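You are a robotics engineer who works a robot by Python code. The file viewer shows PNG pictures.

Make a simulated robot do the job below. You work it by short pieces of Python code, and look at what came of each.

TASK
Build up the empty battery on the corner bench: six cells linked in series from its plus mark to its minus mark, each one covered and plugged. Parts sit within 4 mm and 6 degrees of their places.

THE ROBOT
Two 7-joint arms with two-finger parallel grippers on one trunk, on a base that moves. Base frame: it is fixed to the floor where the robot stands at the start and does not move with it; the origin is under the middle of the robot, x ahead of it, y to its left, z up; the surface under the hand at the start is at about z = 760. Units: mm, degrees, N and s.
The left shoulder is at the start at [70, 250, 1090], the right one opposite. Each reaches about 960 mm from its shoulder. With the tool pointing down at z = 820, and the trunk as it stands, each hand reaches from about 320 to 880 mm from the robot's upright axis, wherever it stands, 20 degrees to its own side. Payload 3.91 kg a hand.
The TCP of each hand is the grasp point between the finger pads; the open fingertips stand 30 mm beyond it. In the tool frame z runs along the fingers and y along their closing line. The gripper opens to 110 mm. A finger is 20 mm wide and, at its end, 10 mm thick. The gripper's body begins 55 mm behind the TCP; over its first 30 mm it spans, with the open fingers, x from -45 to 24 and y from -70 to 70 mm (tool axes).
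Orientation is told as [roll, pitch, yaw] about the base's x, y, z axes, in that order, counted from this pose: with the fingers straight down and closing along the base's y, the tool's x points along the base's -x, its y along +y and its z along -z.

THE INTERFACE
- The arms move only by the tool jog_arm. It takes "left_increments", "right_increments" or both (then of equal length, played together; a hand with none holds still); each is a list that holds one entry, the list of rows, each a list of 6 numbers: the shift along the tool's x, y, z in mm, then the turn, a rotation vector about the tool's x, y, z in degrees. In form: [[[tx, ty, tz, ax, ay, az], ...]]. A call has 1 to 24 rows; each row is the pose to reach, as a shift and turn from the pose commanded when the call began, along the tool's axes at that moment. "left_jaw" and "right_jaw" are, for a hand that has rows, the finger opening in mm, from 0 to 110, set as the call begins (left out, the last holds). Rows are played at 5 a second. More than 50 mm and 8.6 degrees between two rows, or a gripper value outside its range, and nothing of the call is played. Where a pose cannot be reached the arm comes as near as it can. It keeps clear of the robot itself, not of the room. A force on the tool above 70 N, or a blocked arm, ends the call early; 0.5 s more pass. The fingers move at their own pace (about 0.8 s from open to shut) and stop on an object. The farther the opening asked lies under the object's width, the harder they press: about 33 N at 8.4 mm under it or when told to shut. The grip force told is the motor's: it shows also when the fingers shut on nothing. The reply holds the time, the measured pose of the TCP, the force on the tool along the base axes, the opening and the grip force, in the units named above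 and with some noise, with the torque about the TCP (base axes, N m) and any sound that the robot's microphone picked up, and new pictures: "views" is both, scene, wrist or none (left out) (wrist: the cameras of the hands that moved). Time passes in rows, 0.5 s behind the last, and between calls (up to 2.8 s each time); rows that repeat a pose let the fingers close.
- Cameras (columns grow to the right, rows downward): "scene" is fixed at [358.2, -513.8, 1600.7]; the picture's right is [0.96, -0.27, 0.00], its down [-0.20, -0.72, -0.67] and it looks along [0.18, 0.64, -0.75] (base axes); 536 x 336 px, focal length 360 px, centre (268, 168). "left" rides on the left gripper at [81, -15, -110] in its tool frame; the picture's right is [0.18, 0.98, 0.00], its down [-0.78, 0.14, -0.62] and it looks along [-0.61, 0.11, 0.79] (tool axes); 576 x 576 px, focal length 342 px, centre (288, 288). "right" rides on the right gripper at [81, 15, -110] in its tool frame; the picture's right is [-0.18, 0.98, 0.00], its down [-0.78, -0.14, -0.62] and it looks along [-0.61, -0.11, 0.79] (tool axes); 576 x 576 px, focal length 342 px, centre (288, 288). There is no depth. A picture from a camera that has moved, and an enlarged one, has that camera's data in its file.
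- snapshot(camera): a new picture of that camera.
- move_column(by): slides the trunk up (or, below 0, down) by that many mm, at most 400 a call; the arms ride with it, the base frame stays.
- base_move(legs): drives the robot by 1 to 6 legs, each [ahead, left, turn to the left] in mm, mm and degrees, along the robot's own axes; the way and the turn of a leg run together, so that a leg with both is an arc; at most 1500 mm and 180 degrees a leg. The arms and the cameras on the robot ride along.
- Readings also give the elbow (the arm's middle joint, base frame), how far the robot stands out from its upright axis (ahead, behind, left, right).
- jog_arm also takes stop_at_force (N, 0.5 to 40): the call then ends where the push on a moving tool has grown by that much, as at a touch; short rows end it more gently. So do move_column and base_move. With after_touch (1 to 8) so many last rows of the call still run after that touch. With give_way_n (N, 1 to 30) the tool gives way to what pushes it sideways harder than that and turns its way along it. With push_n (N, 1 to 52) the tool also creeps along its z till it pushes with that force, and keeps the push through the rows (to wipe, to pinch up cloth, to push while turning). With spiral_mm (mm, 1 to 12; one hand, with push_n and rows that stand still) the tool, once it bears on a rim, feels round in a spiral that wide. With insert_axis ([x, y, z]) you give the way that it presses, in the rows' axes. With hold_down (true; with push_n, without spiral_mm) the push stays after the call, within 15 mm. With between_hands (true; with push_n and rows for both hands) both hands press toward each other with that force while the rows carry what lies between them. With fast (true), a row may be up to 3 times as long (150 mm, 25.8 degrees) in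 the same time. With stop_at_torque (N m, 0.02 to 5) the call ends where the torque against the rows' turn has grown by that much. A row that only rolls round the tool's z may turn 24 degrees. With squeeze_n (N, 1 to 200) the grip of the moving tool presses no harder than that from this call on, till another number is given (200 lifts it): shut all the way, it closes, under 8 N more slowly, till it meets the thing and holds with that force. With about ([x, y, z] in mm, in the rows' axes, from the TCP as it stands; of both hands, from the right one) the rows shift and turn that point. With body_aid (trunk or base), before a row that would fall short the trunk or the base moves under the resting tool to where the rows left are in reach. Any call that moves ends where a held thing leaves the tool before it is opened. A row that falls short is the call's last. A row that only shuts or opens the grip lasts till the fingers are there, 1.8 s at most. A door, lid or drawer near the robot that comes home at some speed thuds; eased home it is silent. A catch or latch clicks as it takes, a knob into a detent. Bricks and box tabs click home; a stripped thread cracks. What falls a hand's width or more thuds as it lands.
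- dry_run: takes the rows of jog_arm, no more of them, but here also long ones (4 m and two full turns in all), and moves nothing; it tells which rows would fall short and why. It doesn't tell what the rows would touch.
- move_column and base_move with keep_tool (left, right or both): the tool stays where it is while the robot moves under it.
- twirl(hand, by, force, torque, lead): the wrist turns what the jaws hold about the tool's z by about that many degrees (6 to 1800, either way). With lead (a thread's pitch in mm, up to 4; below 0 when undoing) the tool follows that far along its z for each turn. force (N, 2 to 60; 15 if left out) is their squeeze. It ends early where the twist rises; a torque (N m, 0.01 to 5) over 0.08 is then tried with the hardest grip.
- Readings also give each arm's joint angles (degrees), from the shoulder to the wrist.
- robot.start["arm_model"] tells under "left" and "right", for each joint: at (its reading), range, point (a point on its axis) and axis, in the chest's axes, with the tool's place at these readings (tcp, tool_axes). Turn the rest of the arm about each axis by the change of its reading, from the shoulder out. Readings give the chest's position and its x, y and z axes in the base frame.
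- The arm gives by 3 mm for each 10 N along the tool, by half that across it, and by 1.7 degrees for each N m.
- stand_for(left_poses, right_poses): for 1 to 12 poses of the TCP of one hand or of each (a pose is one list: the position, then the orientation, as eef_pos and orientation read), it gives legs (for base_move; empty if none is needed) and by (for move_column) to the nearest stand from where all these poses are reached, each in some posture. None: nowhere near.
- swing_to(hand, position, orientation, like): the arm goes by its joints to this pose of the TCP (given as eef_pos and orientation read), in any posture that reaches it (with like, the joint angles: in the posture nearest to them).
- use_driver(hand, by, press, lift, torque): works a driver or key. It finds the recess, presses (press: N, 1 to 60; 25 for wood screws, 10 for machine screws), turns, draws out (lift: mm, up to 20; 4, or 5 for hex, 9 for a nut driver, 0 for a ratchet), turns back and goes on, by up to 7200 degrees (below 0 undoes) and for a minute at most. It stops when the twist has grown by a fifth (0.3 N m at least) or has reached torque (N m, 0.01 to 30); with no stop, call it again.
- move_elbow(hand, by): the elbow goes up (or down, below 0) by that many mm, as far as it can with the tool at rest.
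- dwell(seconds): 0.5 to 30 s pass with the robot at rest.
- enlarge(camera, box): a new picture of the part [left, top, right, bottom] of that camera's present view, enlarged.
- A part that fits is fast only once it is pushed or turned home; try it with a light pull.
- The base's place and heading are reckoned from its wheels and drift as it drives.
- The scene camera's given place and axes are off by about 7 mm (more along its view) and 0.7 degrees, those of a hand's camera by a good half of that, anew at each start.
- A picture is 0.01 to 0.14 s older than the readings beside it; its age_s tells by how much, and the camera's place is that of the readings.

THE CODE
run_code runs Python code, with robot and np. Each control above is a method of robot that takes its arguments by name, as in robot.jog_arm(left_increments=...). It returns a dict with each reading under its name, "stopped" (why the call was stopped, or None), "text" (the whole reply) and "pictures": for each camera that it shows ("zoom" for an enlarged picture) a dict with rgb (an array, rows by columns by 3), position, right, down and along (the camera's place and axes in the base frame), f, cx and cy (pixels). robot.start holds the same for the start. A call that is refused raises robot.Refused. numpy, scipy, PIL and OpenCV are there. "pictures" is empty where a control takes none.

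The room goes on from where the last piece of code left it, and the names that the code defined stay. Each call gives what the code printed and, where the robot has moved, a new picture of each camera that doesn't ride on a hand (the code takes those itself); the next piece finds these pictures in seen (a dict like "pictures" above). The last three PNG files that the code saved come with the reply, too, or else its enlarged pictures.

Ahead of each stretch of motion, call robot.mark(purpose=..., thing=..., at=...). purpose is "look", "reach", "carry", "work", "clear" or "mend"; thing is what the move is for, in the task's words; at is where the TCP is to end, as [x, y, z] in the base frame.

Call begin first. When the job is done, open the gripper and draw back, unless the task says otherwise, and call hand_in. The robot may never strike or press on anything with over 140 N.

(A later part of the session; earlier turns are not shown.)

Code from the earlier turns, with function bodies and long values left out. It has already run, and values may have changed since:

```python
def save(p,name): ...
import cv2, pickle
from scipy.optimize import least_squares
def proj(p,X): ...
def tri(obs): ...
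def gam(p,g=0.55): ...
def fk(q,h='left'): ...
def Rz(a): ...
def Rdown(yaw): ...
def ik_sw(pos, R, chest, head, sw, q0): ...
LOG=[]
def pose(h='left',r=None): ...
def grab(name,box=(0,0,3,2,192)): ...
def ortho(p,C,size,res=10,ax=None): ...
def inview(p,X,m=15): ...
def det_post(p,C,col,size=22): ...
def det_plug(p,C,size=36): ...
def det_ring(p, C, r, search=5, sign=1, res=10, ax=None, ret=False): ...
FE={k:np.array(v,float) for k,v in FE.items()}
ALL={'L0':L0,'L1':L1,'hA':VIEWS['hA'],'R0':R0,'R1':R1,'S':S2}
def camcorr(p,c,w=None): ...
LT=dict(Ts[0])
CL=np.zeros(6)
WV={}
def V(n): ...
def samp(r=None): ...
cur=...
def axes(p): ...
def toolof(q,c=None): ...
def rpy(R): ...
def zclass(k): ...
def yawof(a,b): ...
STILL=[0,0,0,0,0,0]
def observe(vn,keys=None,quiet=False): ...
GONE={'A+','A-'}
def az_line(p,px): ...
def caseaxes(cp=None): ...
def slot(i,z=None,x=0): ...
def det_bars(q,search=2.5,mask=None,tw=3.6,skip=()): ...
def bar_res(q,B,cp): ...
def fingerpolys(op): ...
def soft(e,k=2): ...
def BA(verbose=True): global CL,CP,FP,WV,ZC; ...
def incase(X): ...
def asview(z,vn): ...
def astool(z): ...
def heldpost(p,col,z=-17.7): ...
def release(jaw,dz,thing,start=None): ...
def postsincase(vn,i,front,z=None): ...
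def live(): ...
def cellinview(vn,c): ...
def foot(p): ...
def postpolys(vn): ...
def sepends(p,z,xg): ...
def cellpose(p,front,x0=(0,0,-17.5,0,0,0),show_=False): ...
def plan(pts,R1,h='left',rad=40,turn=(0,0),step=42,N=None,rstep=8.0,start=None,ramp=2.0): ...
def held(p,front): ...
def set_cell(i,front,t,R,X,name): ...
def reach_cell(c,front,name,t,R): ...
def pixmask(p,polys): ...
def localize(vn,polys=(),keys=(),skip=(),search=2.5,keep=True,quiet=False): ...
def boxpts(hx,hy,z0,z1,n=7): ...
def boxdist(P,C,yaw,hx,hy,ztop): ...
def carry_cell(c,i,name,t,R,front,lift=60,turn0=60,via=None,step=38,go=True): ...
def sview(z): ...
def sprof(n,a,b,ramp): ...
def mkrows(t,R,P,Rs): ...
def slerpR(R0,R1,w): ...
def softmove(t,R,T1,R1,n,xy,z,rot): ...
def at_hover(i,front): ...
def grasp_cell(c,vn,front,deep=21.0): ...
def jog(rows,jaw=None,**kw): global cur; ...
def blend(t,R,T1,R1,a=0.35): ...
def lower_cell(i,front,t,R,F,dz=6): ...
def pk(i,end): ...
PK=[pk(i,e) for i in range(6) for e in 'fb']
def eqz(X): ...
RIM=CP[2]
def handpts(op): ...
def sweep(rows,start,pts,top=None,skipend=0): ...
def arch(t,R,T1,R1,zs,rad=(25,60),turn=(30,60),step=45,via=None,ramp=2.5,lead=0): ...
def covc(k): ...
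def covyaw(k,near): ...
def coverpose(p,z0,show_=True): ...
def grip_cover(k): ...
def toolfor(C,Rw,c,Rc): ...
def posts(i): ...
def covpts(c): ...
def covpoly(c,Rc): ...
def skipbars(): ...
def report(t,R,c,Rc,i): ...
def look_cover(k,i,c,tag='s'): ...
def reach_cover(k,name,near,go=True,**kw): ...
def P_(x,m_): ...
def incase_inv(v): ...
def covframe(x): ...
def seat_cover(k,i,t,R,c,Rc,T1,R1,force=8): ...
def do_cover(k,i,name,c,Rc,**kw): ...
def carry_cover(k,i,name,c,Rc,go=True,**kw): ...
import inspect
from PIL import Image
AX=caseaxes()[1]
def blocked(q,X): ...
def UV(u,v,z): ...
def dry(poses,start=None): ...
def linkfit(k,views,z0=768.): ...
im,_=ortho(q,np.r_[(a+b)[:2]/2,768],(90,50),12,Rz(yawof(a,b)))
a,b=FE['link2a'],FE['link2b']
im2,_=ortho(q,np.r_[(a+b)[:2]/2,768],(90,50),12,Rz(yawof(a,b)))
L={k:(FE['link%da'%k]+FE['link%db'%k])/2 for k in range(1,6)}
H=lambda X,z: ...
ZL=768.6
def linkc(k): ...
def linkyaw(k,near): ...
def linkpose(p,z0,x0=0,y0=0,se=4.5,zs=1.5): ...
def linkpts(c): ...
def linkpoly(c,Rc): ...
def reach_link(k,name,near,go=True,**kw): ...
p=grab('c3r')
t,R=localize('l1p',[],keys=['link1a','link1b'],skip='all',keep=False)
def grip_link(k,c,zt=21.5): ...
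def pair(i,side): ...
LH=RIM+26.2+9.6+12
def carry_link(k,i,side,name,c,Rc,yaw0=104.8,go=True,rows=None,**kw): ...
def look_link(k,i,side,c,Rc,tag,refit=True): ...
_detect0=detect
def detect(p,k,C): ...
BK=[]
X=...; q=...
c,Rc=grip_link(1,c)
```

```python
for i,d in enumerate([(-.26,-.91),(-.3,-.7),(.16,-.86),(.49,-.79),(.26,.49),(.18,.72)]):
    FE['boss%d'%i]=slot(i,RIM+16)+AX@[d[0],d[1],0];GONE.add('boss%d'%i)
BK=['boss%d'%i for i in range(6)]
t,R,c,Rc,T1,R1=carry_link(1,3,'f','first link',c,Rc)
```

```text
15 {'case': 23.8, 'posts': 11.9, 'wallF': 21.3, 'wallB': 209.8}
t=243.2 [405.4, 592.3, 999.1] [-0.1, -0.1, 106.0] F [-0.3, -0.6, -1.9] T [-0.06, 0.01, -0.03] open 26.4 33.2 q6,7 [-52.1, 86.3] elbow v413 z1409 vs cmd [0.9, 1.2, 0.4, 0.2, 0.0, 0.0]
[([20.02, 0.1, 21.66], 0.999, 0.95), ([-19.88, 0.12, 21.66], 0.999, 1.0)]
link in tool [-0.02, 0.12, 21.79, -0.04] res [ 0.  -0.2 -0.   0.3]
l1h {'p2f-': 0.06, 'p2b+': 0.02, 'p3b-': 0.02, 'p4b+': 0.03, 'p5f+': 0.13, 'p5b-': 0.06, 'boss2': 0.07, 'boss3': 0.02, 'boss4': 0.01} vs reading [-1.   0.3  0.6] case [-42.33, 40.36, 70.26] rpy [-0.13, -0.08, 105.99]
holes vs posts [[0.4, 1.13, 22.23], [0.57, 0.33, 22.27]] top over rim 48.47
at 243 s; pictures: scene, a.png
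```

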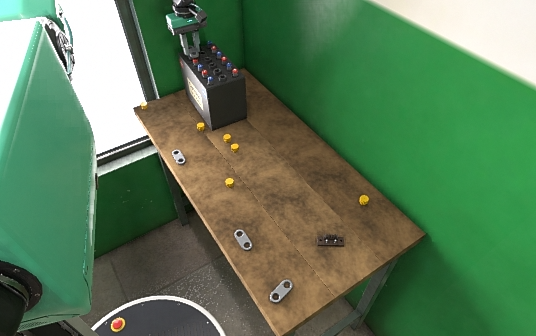

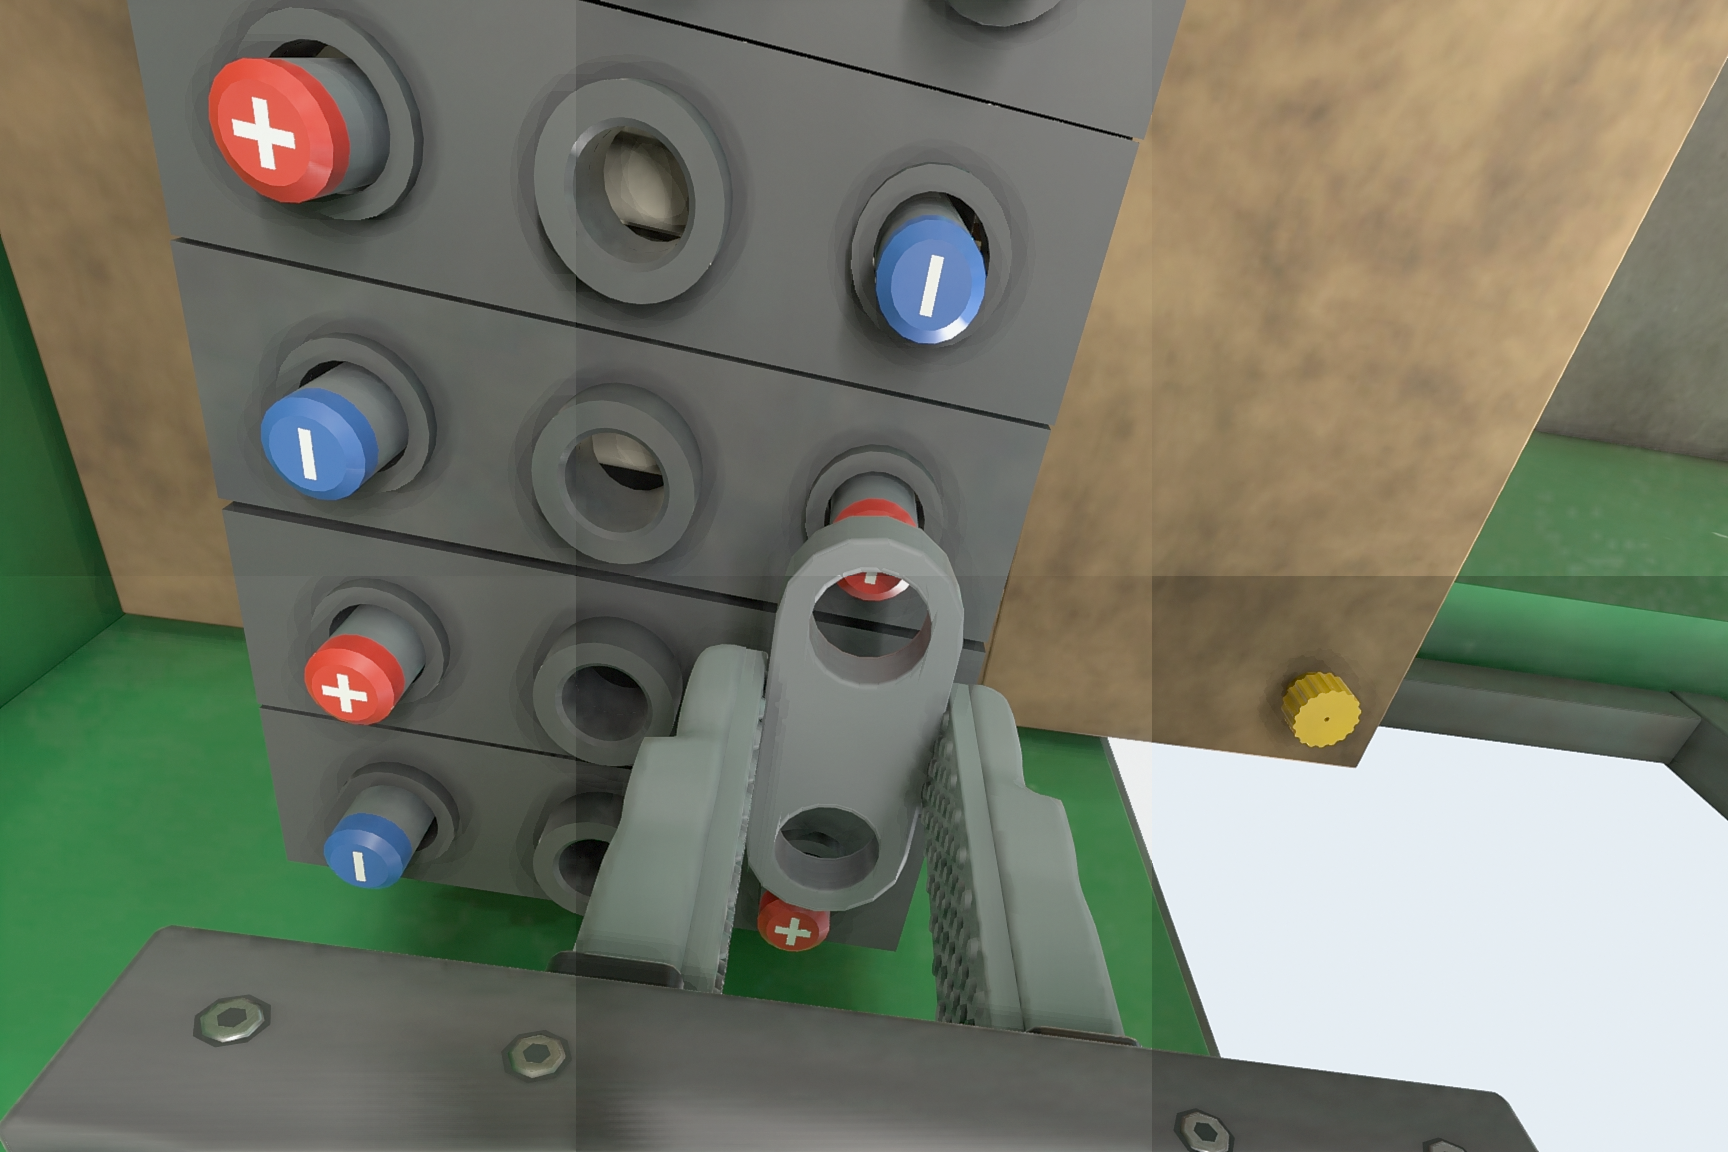

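```python
def seat_link(k,i,side,t,R,c,Rc,T1,R1,force=8):
    a,b=pair(i,side);C=(a+b)/2
    tb,Rb=blend(t,R,T1,R1,0.15)
    P=[toolfor(np.r_[C[:2],z],R1@Rc,c,Rc)[0] for z in (LH-6,RIM+16.0)]
    rows=plan(P,R1,start=(tb,Rb),rad=2,step=4.5,turn=(0,26),ramp=1.5)
    r=jog(rows,stop_at_force=force)
    return look_link(k,i,side,c,Rc,'s',refit=False)
t,R,c,Rc=seat_link(1,3,'f',t,R,c,Rc,T1,R1)
```

```text
t=245.2 [404.1, 591.2, 969.7] [0.1, -0.1, 106.4] F [-0.8, 1.4, 4.3] T [-0.11, 0.03, -0.01] open 26.4 33.1 q6,7 [-50.9, 87.6] elbow v417 z1386 vs cmd [-0.2, 0.9, 3.3, 0.2, 0.1, 0.2]
l1s {'p2f-': 0.04, 'p2b+': 0.04, 'p3f+': 0.04, 'p3b-': 0.04, 'p4f-': 0.03, 'p4b+': 0.02, 'boss2': 0.05, 'boss3': 0.03} vs reading [0.4 1.  0.1] case [-42.34, 39.92, 40.35] rpy [0.03, -0.05, 106.4]
holes vs posts [[0.47, 0.68, -7.67], [0.35, -0.13, -7.66]] top over rim 18.56
at 245 s; pictures: scene, a.png
```

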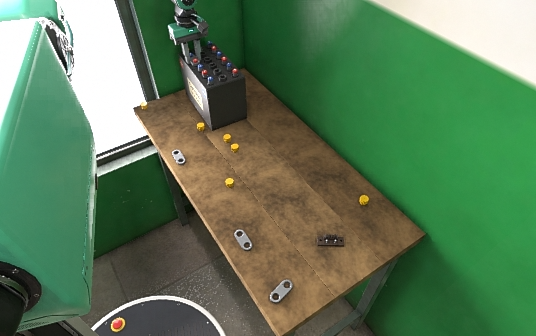

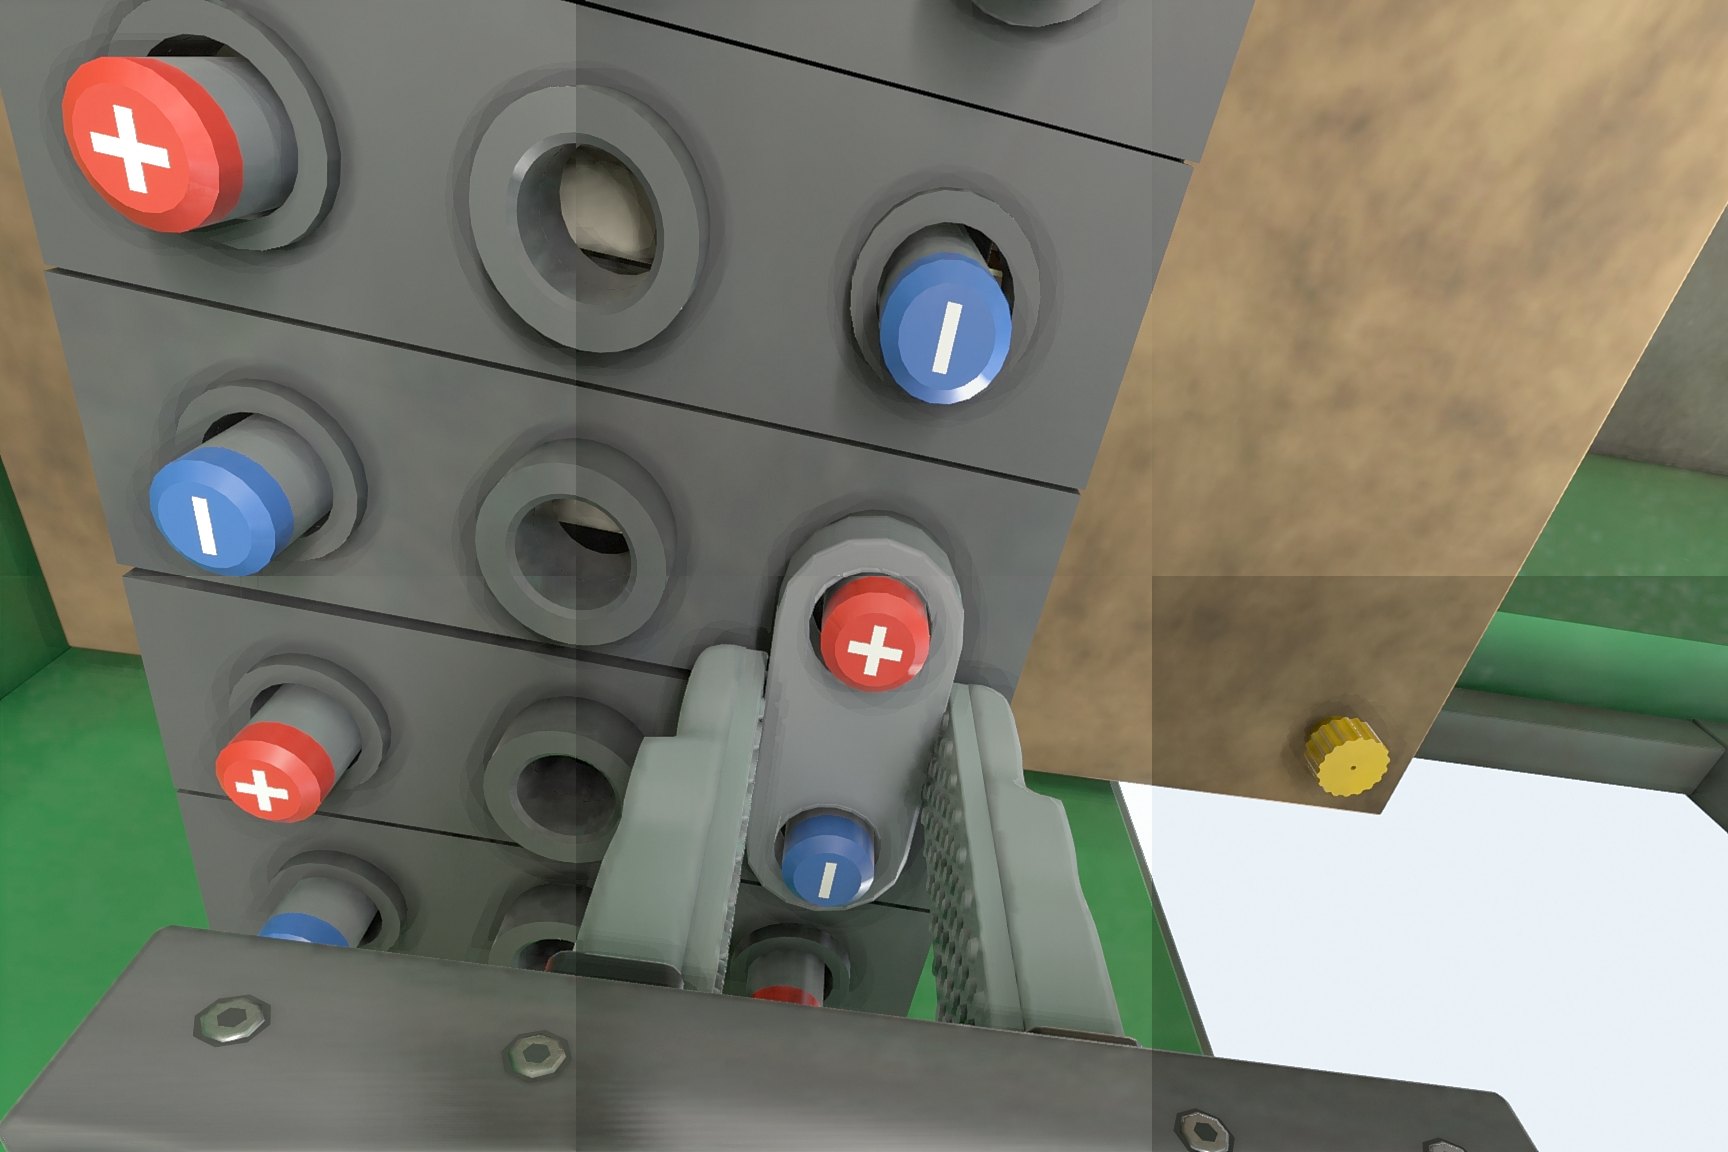

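```python
release(33,30,'first link')
def reach_link(k,name,near,go=True,dz=22.0,**kw):
    t,R=pose();C=linkc(k);T1=np.r_[C[:2],ZL+dz];R1=Rdown(linkyaw(k,near))
    rows=arch(t,R,T1,R1,kw.pop('zs',t[2]+6),**kw)
    rows=rows[:-1]+[(np.array(rows[-1])*.75+np.array(rows[-2])*.25).tolist(),rows[-1]]
    sw=sweep(rows,(t,R),handpts(40));print(len(rows),sw)
    if not go:return rows
    assert min(sw.values())>4 and len(rows)<25
    d=robot.dry_run(left_increments=[rows]);assert 'every row is in reach' in d['text'],d['text']
    robot.mark(purpose='reach',thing=name,at=T1.round().tolist())
    r=jog(rows,jaw=40);assert not r['stopped']
    vn='l%dp'%k;p=grab(vn);ALL[vn]=p;save(gam(p,.8),'b.png')
    return linkpose(p,21.8)
c,Rc=reach_link(2,'second link',105,rad=(10,90),turn=(40,60))
```

```text
t=247.3 [403.8, 592.1, 996.9] [0.2, 0.0, 106.4] F [0.2, 0.0, 0.6] T [0.0, 0.0, 0.01] open 32.5 0.0 q6,7 [-52.4, 86.9] elbow v412 z1406 vs cmd [-0.5, 1.7, 0.5, 0.1, 0.2, 0.2]
14 {'case': 37.4, 'posts': 11.1, 'wallF': 66.7, 'wallB': 209.2}
t=251.2 [297.8, 328.7, 790.5] [0.0, 0.2, 104.6] F [0.2, -0.3, -0.5] T [0.04, 0.0, -0.02] open 40.3 0.1 q6,7 [-40.9, 152.5] elbow v428 z1270 vs cmd [2.0, 2.1, 0.4, -0.1, 0.1, 0.0]
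[([19.46, 1.49, 21.8], 1.031, 0.8), ([-20.31, 1.49, 21.8], 1.009, 0.71)]
link in tool [-0.84, 1.56, 22.46, 0.0] res [ 0.  -0.1 -0.   0.2]
at 251 s; pictures: scene, b.png
```

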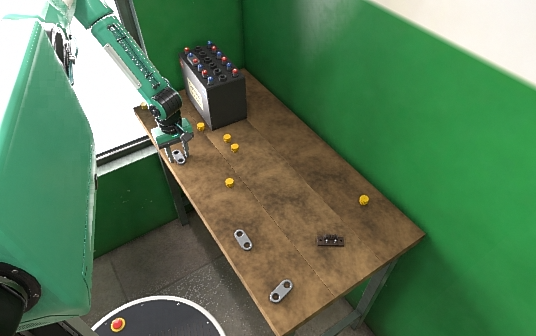

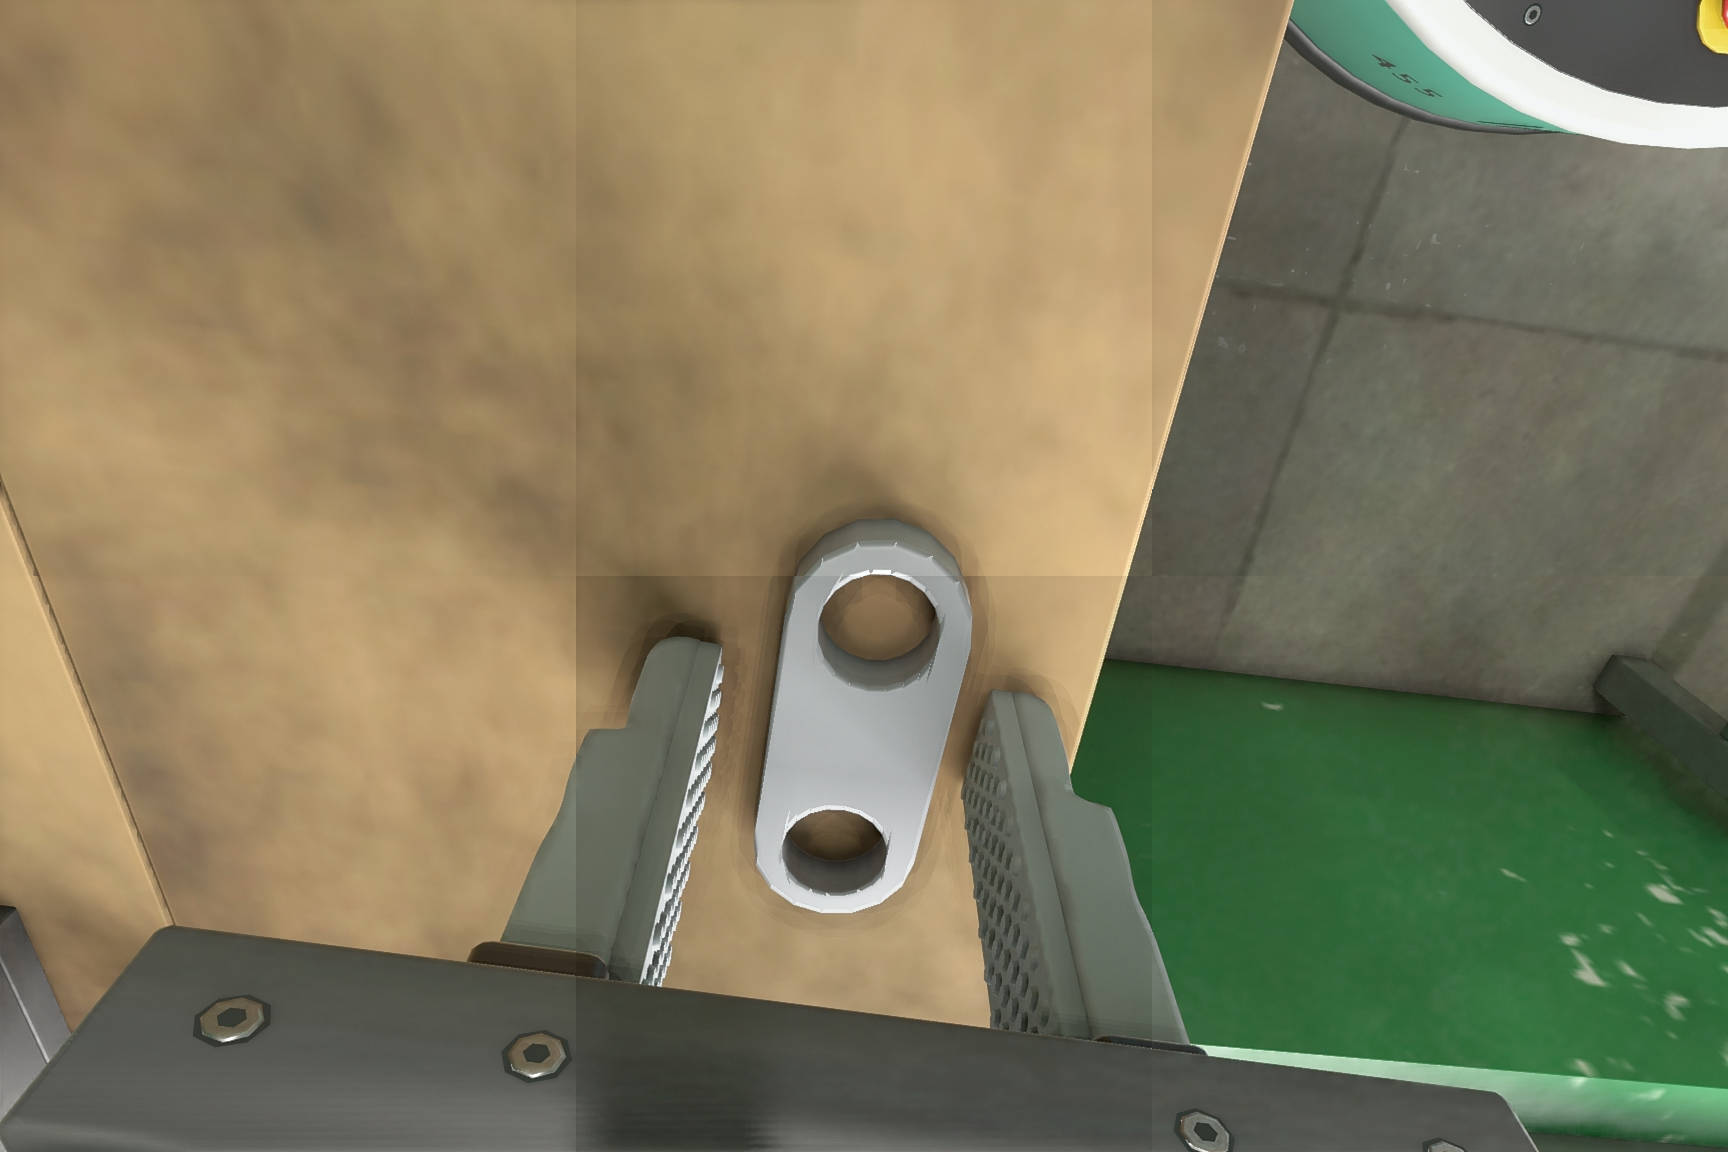

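```python
c,Rc=grip_link(2,c)
t,R,c,Rc,T1,R1=carry_link(2,1,'f','second link',c,Rc,rad=(80,14))
```

```text
t=252.1 [297.5, 329.0, 791.0] [0.1, 0.3, 104.6] F [0.3, -0.2, -0.7] T [-0.08, 0.0, -0.02] open 26.4 33.0 q6,7 [-40.8, 152.3] elbow v428 z1271 vs cmd [1.7, 2.4, 0.9, -0.2, 0.2, 0.0]
  > left_mean force: [-0.14, -0.07, -0.16]
  > right_mean force: [-0.21, 0.04, -0.03]
[([19.67, 0.17, 22.46], 1.013, 0.71), ([-20.38, 0.2, 22.46], 1.011, 0.72)]
link in tool [-0.27, 0.17, 22.32, -0.04] res [-0.  0.  0. -0.]
14 {'case': 38.2, 'posts': 11.9, 'wallF': 146.7, 'wallB': 213.1}
t=255.5 [422.8, 515.0, 1002.1] [-0.2, -0.2, 103.3] F [0.1, -0.6, -1.3] T [0.0, -0.01, -0.01] open 26.4 33.1 q6,7 [-46.1, 96.4] elbow v392 z1439 vs cmd [0.5, 3.4, 2.2, 0.0, 0.0, 0.4]
[([19.83, 0.11, 22.32], 1.001, 0.92), ([-20.24, 0.13, 22.32], 1.002, 0.97)]
link in tool [-0.14, 0.11, 22.23, -0.03] res [-0.   0.1  0.  -0.2]
l2h {'p0f-': 0.07, 'p0b+': 0.04, 'p1b-': 0.05, 'p2b+': 0.0, 'p3b-': 0.06, 'boss0': 0.05, 'boss1': 0.09, 'boss2': 0.07} vs reading [-0.8 -0.4 -1.7] case [-45.26, -39.59, 71.01] rpy [-0.23, -0.13, 103.27]
holes vs posts [[-2.37, -0.19, 22.52], [-2.56, 0.6, 22.59]] top over rim 48.78
at 256 s; pictures: scene, a.png
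```

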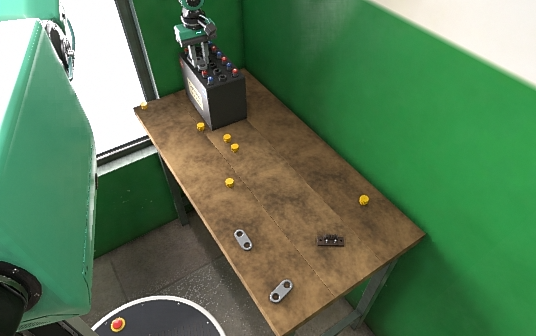

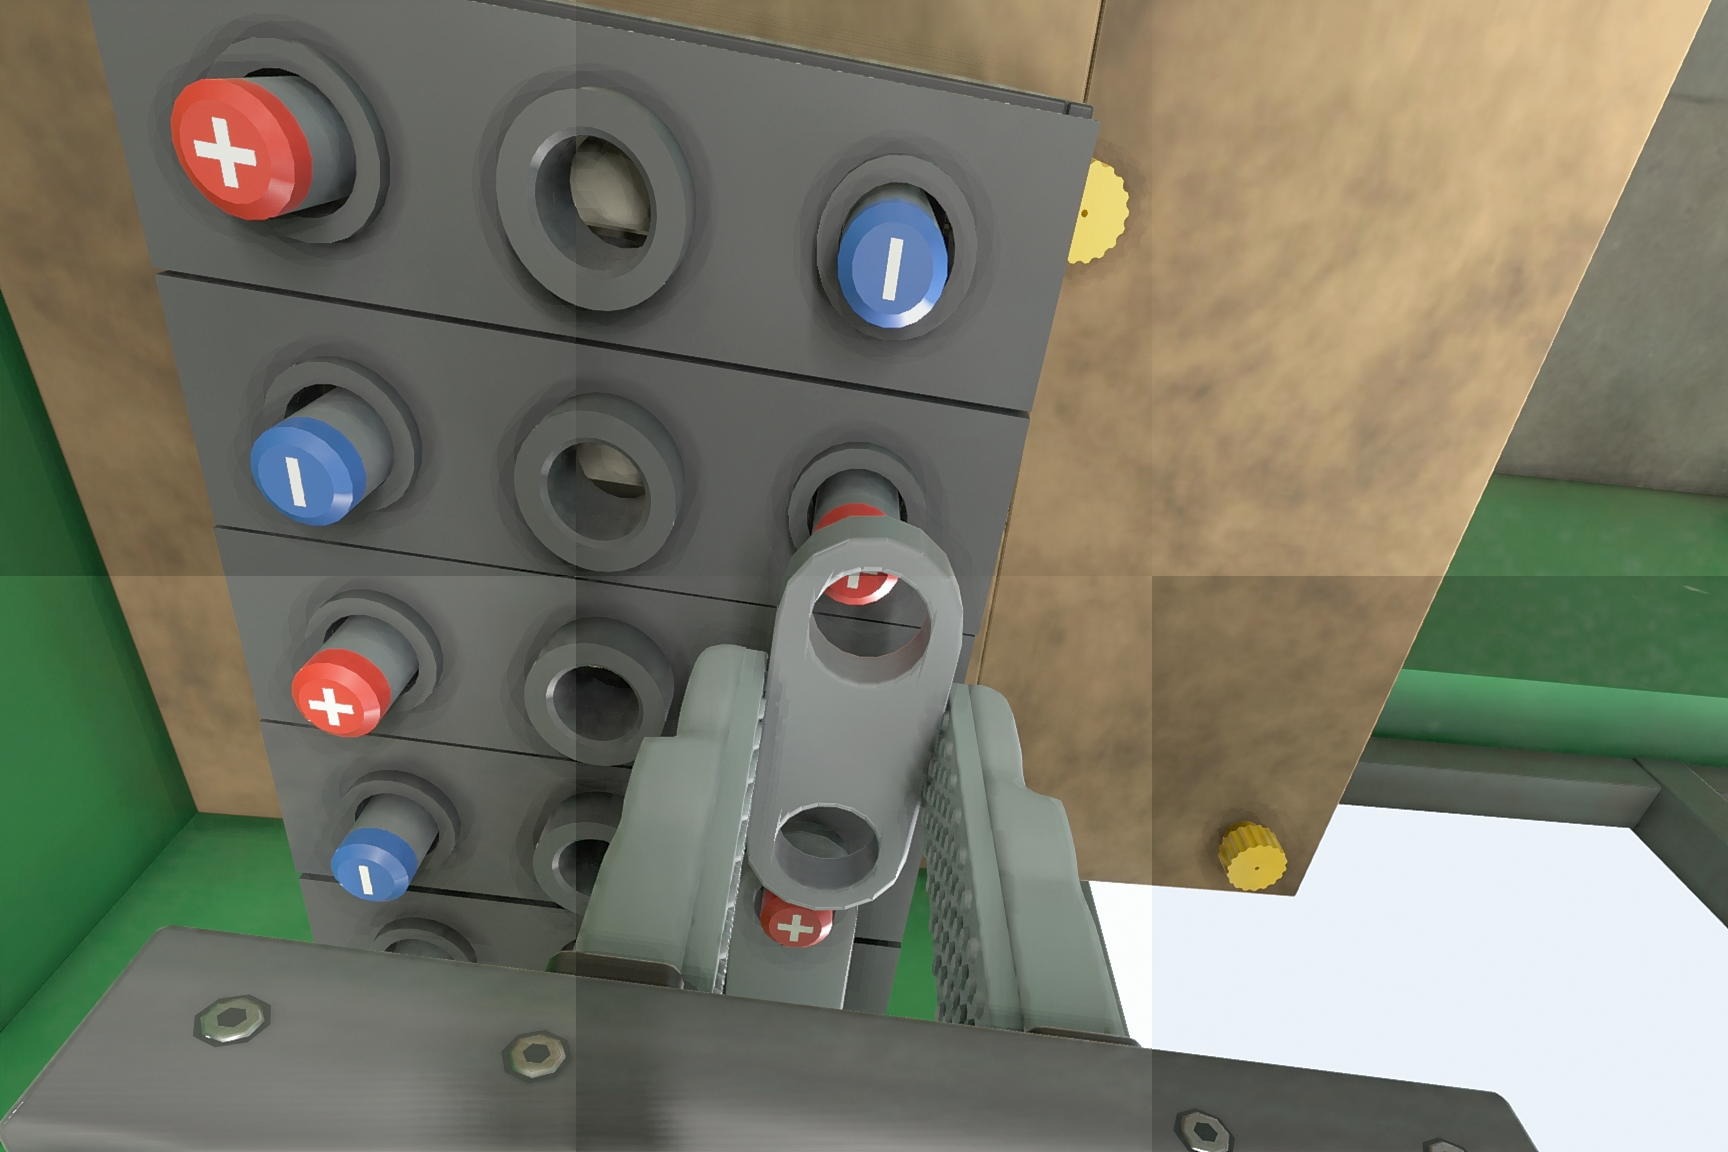

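```python
t,R,c,Rc=seat_link(2,1,'f',t,R,c,Rc,T1,R1)
```

```text
t=257.6 [423.4, 513.3, 969.8] [-0.1, -0.2, 102.7] F [-0.7, 2.2, 4.3] T [-0.1, 0.0, -0.03] open 26.4 32.6 q6,7 [-44.9, 97.5] elbow v401 z1416 vs cmd [-1.1, 1.2, 2.6, 0.1, -0.0, 0.1]
l2s {'p0f-': 0.03, 'p0b+': 0.11, 'p1f+': 0.03, 'p1b-': 0.09, 'p2f-': 0.05, 'p2b+': 0.08, 'boss0': 0.06, 'boss1': 0.1} vs reading [0.7 0.7 0.5] case [-43.33, -40.66, 40.9] rpy [-0.2, -0.12, 102.71]
holes vs posts [[-0.65, -1.26, -7.59], [-0.45, -0.49, -7.52]] top over rim 18.67
at 258 s; pictures: scene, a.png
```

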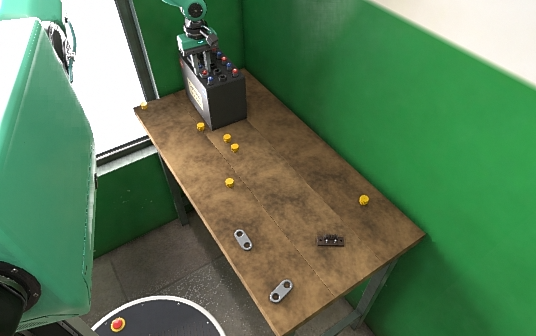

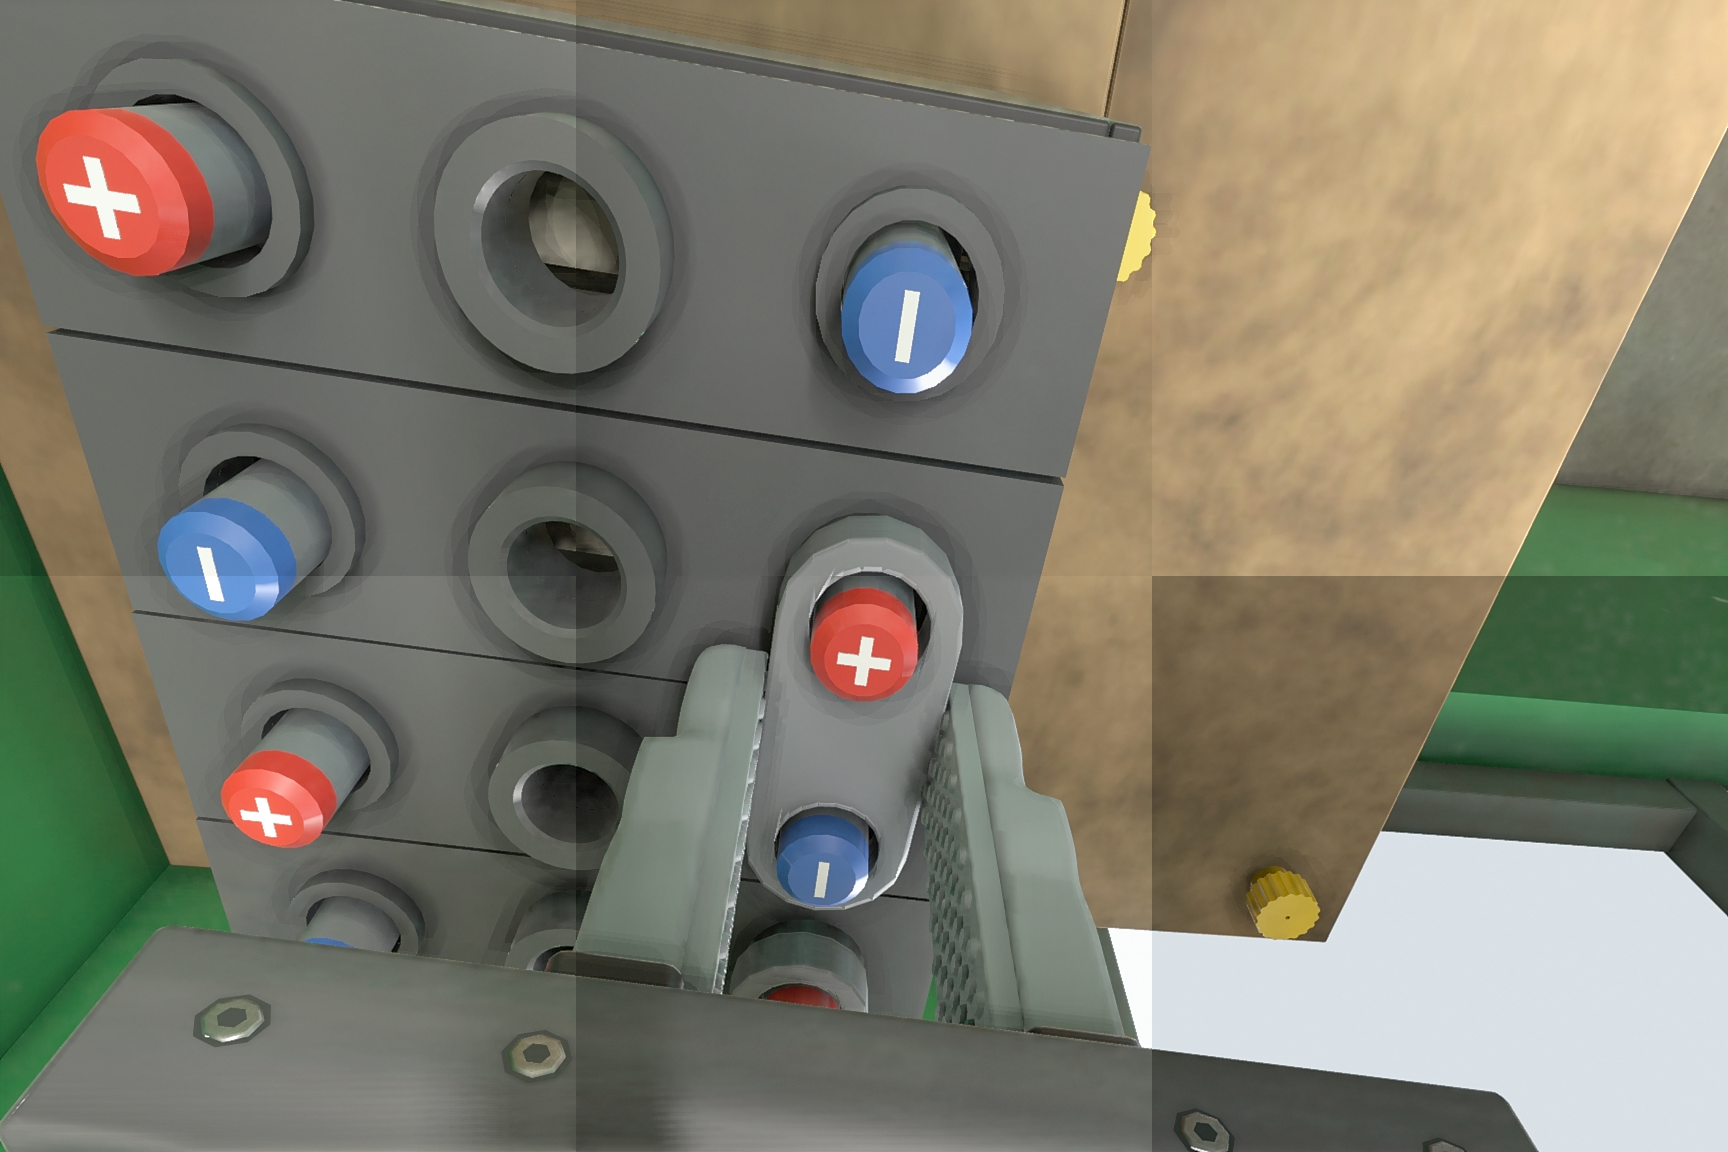

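```python
def clear_to(jaw,thing,dz,P,yaw,rad=12,turn0=None,**kw):
    t,R=pose();P=np.array(P,float)
    rows=[STILL]+plan([t+[0,0,dz],P],Rdown(yaw),start=(t,R),rad=rad,turn=(dz if turn0 is None else turn0,0),step=40,**kw)
    print(len(rows),sweep(rows[3:],(t+R@np.array(rows[2][:3])*0,R),handpts(jaw)) and '',np.round([incase(t+R@np.array(x[:3])) for x in rows[:6]]).tolist())
    robot.mark(purpose='clear',thing=thing,at=P.round().tolist())
    return jog(rows,jaw=jaw)
clear_to(33,'second link',36,[425,400,1010],55)
c,Rc=reach_link(3,'third link',-73,zs=1000,rad=(1,160),turn=(0,45),lead=60)
```

```text
10  [[-44.0, -41.0, 40.0], [-44.0, -41.0, 50.0], [-46.0, -48.0, 76.0], [-51.0, -67.0, 77.0], [-55.0, -84.0, 78.0], [-59.0, -99.0, 79.0]]
t=261.1 [425.4, 399.5, 1007.7] [0.1, 0.4, 55.2] F [-0.1, 0.6, 0.1] T [0.0, -0.01, 0.0] open 32.5 0.1 q6,7 [-48.2, 71.3] elbow v392 z1441 vs cmd [-0.6, 0.7, 0.0, -0.1, 0.3, 0.3]
21 {'case': 42.2, 'posts': 35.8, 'wallF': 253.1, 'wallB': 248.0}
t=267.7 [430.1, -21.4, 790.4] [0.2, -0.1, -73.2] F [0.4, -0.5, 0.4] T [-0.03, -0.01, -0.01] open 40.5 0.1 q6,7 [-84.7, -0.1] elbow v217 z1028 vs cmd [0.7, 1.1, 0.8, -0.2, 0.1, 0.3]
[([18.74, -1.63, 21.8], 1.014, 0.82), ([-21.23, -1.8, 21.8], 1.005, 0.85)]
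link in tool [-1.31, -1.7, 21.9, 0.24] res [ 0. -0.  0.  0.]
at 268 s; pictures: scene, b.png
```

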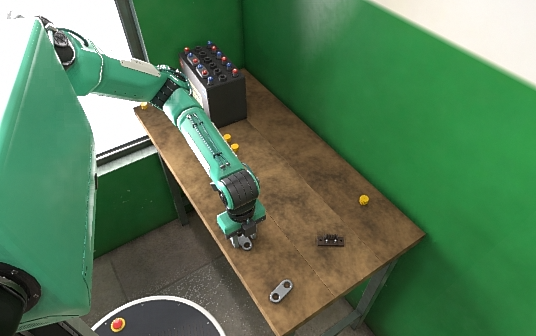

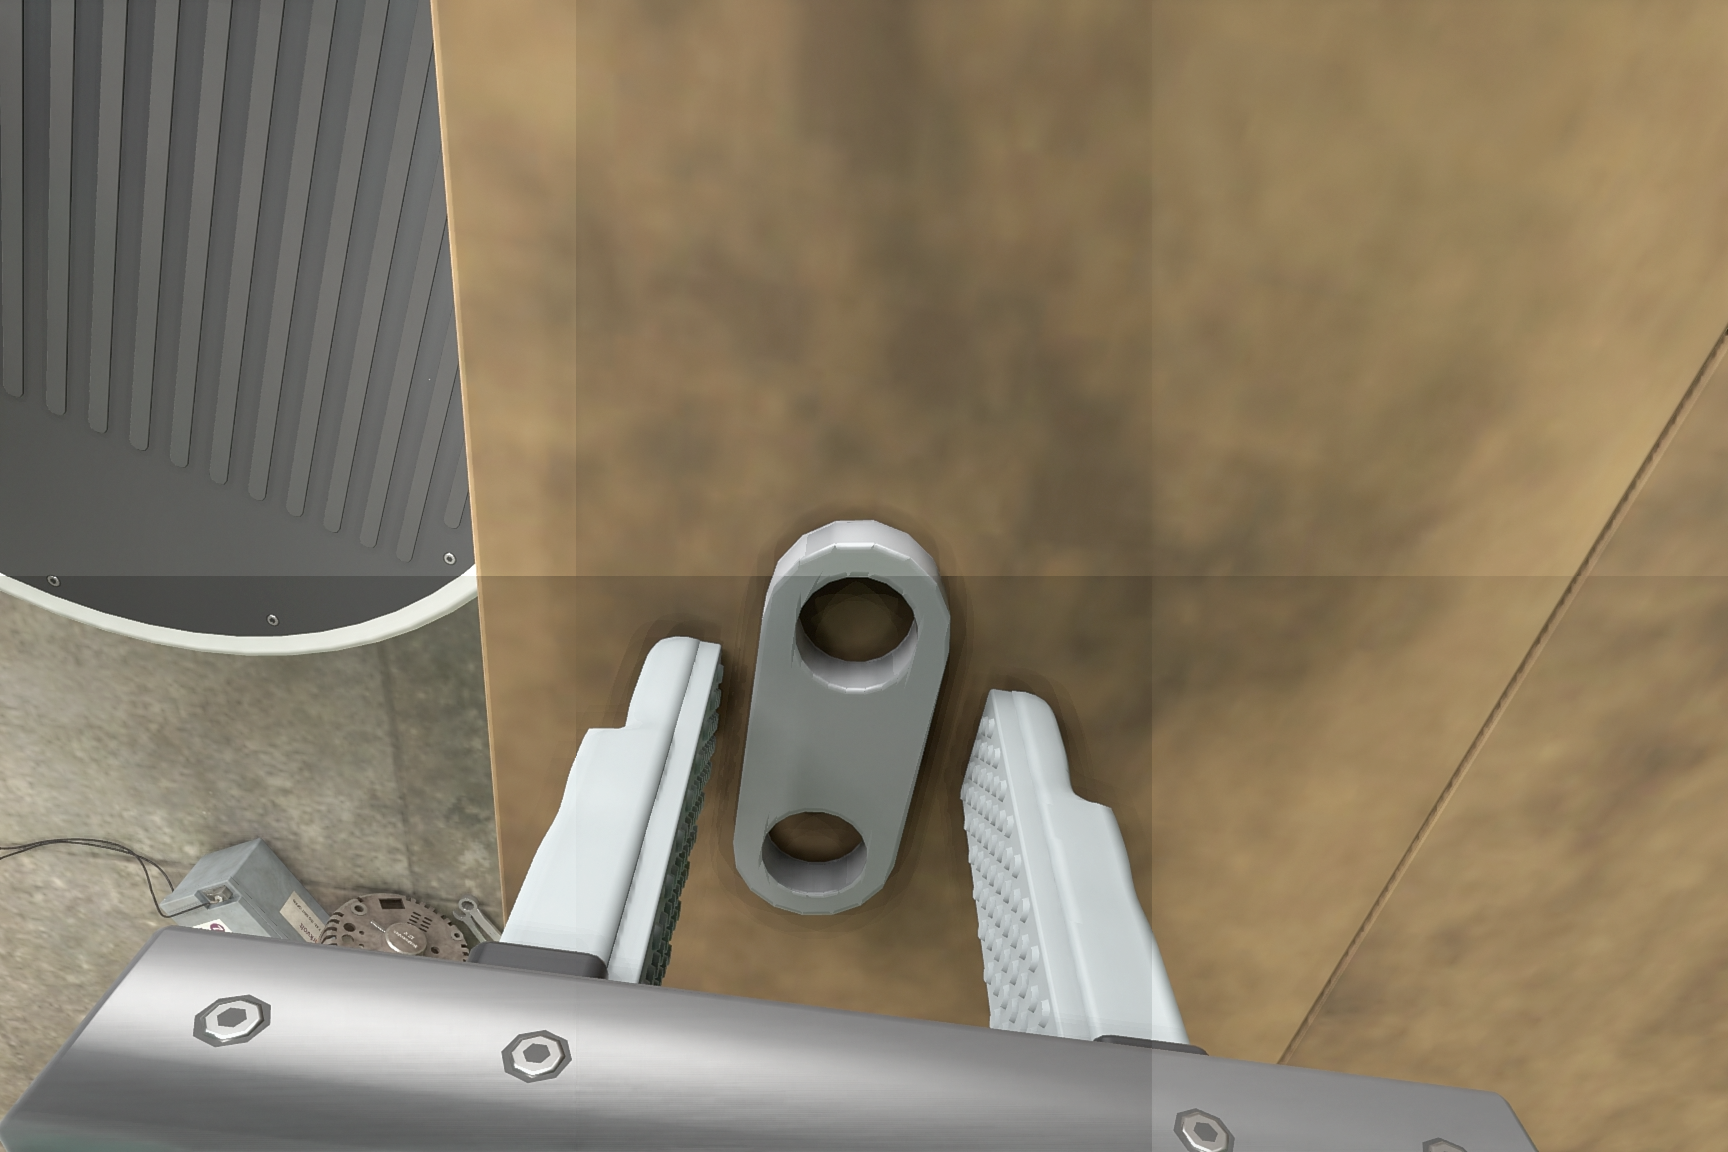

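```python
print(cur['left_elbow'],cur['left_joint angles'])
print([(np.round(r['left_eef_pos']).astype(int).tolist(),round(r['left_orientation'][2]),np.round(r['left_elbow']).astype(int).tolist()) for r in LOG if r['left_elbow'][2]<1200][:30])
c,Rc=grip_link(3,c)
rows=carry_link(3,0,'b','third link',c,Rc,yaw0=-75,go=False,rad=(150,14))
print(robot.dry_run(left_increments=[rows])['text'])
a,b=pair(0,'b');print(np.linalg.norm(a-b),yawof(a,b))
```

```text
[308.4, 328.1, 1028.1] [35.2, 38.8, -78.4, 114.2, 41.7, -84.7, -0.1]
[([599, 209, 929], 113, [305, 428, 1185]), ([599, 209, 929], 113, [302, 429, 1185]), ([551, 36, 991], 18, [382, 368, 1162]), ([549, 36, 925], 18, [370, 364, 1131]), ([549, 36, 925], 18, [368, 364, 1134]), ([541, -89, 989], -72, [446, 267, 1133]), ([544, -92, 927], -73, [432, 265, 1105]), ([544, -91, 926], -73, [433, 266, 1105]), ([528, 24, 1032], -72, [387, 366, 1172]), ([622, 7, 986], -76, [434, 300, 1149]), ([601, 1, 923], -77, [416, 300, 1119]), ([601, 3, 922], -76, [418, 300, 1118]), ([550, -8, 926], -76, [395, 331, 1117]), ([550, -9, 948], -76, [400, 333, 1130]), ([536, 180, 978], 15, [273, 444, 1180]), ([666, 1, 992], 22, [432, 292, 1134]), ([667, 1, 927], 22, [422, 286, 1110]), ([668, 1, 926], 22, [422, 286, 1110]), ([774, -63, 991], 16, [486, 178, 1153]), ([774, -60, 928], 16, [479, 167, 1129]), ([775, -61, 927], 16, [479, 167, 1129]), ([586, 364, 801], 12, [253, 441, 1148]), ([585, 362, 804], 12, [253, 441, 1148]), ([586, 363, 804], 12, [250, 441, 1147]), ([507, 164, 803], -72, [267, 421, 1113]), ([506, 165, 803], -72, [267, 421, 1113]), ([724, 147, 802], -68, [393, 296, 1085]), ([724, 147, 802], -68, [393, 296, 1085]), ([384, 128, 804], -72, [208, 434, 1103]), ([384, 128, 804], -72, [208, 434, 1103])]
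t=268.7 [430.5, -21.6, 790.6] [0.1, 0.0, -73.2] F [-0.9, 0.1, 3.1] T [0.03, 0.02, 0.01] open 26.5 33.2 q6,7 [-84.8, -0.2] elbow v217 z1028 vs cmd [1.1, 0.9, 1.0, -0.1, 0.2, 0.3]
  > left_mean force: [-0.37, -0.17, 0.71]
  > right_mean force: [0.27, 0.0, -0.03]
[([18.74, 0.18, 21.9], 1.013, 0.84), ([-21.2, 0.1, 21.9], 1.005, 0.89)]
link in tool [-1.34, 0.16, 22.07, 0.11] res [ 0. -0. -0.  0.]
20 {'case': 38.2, 'posts': 11.9, 'wallF': 134.1, 'wallB': 130.8}
every row is in reach
41.55680318630772 106.26040426860234
at 269 s; pictures: scene, a.png
```

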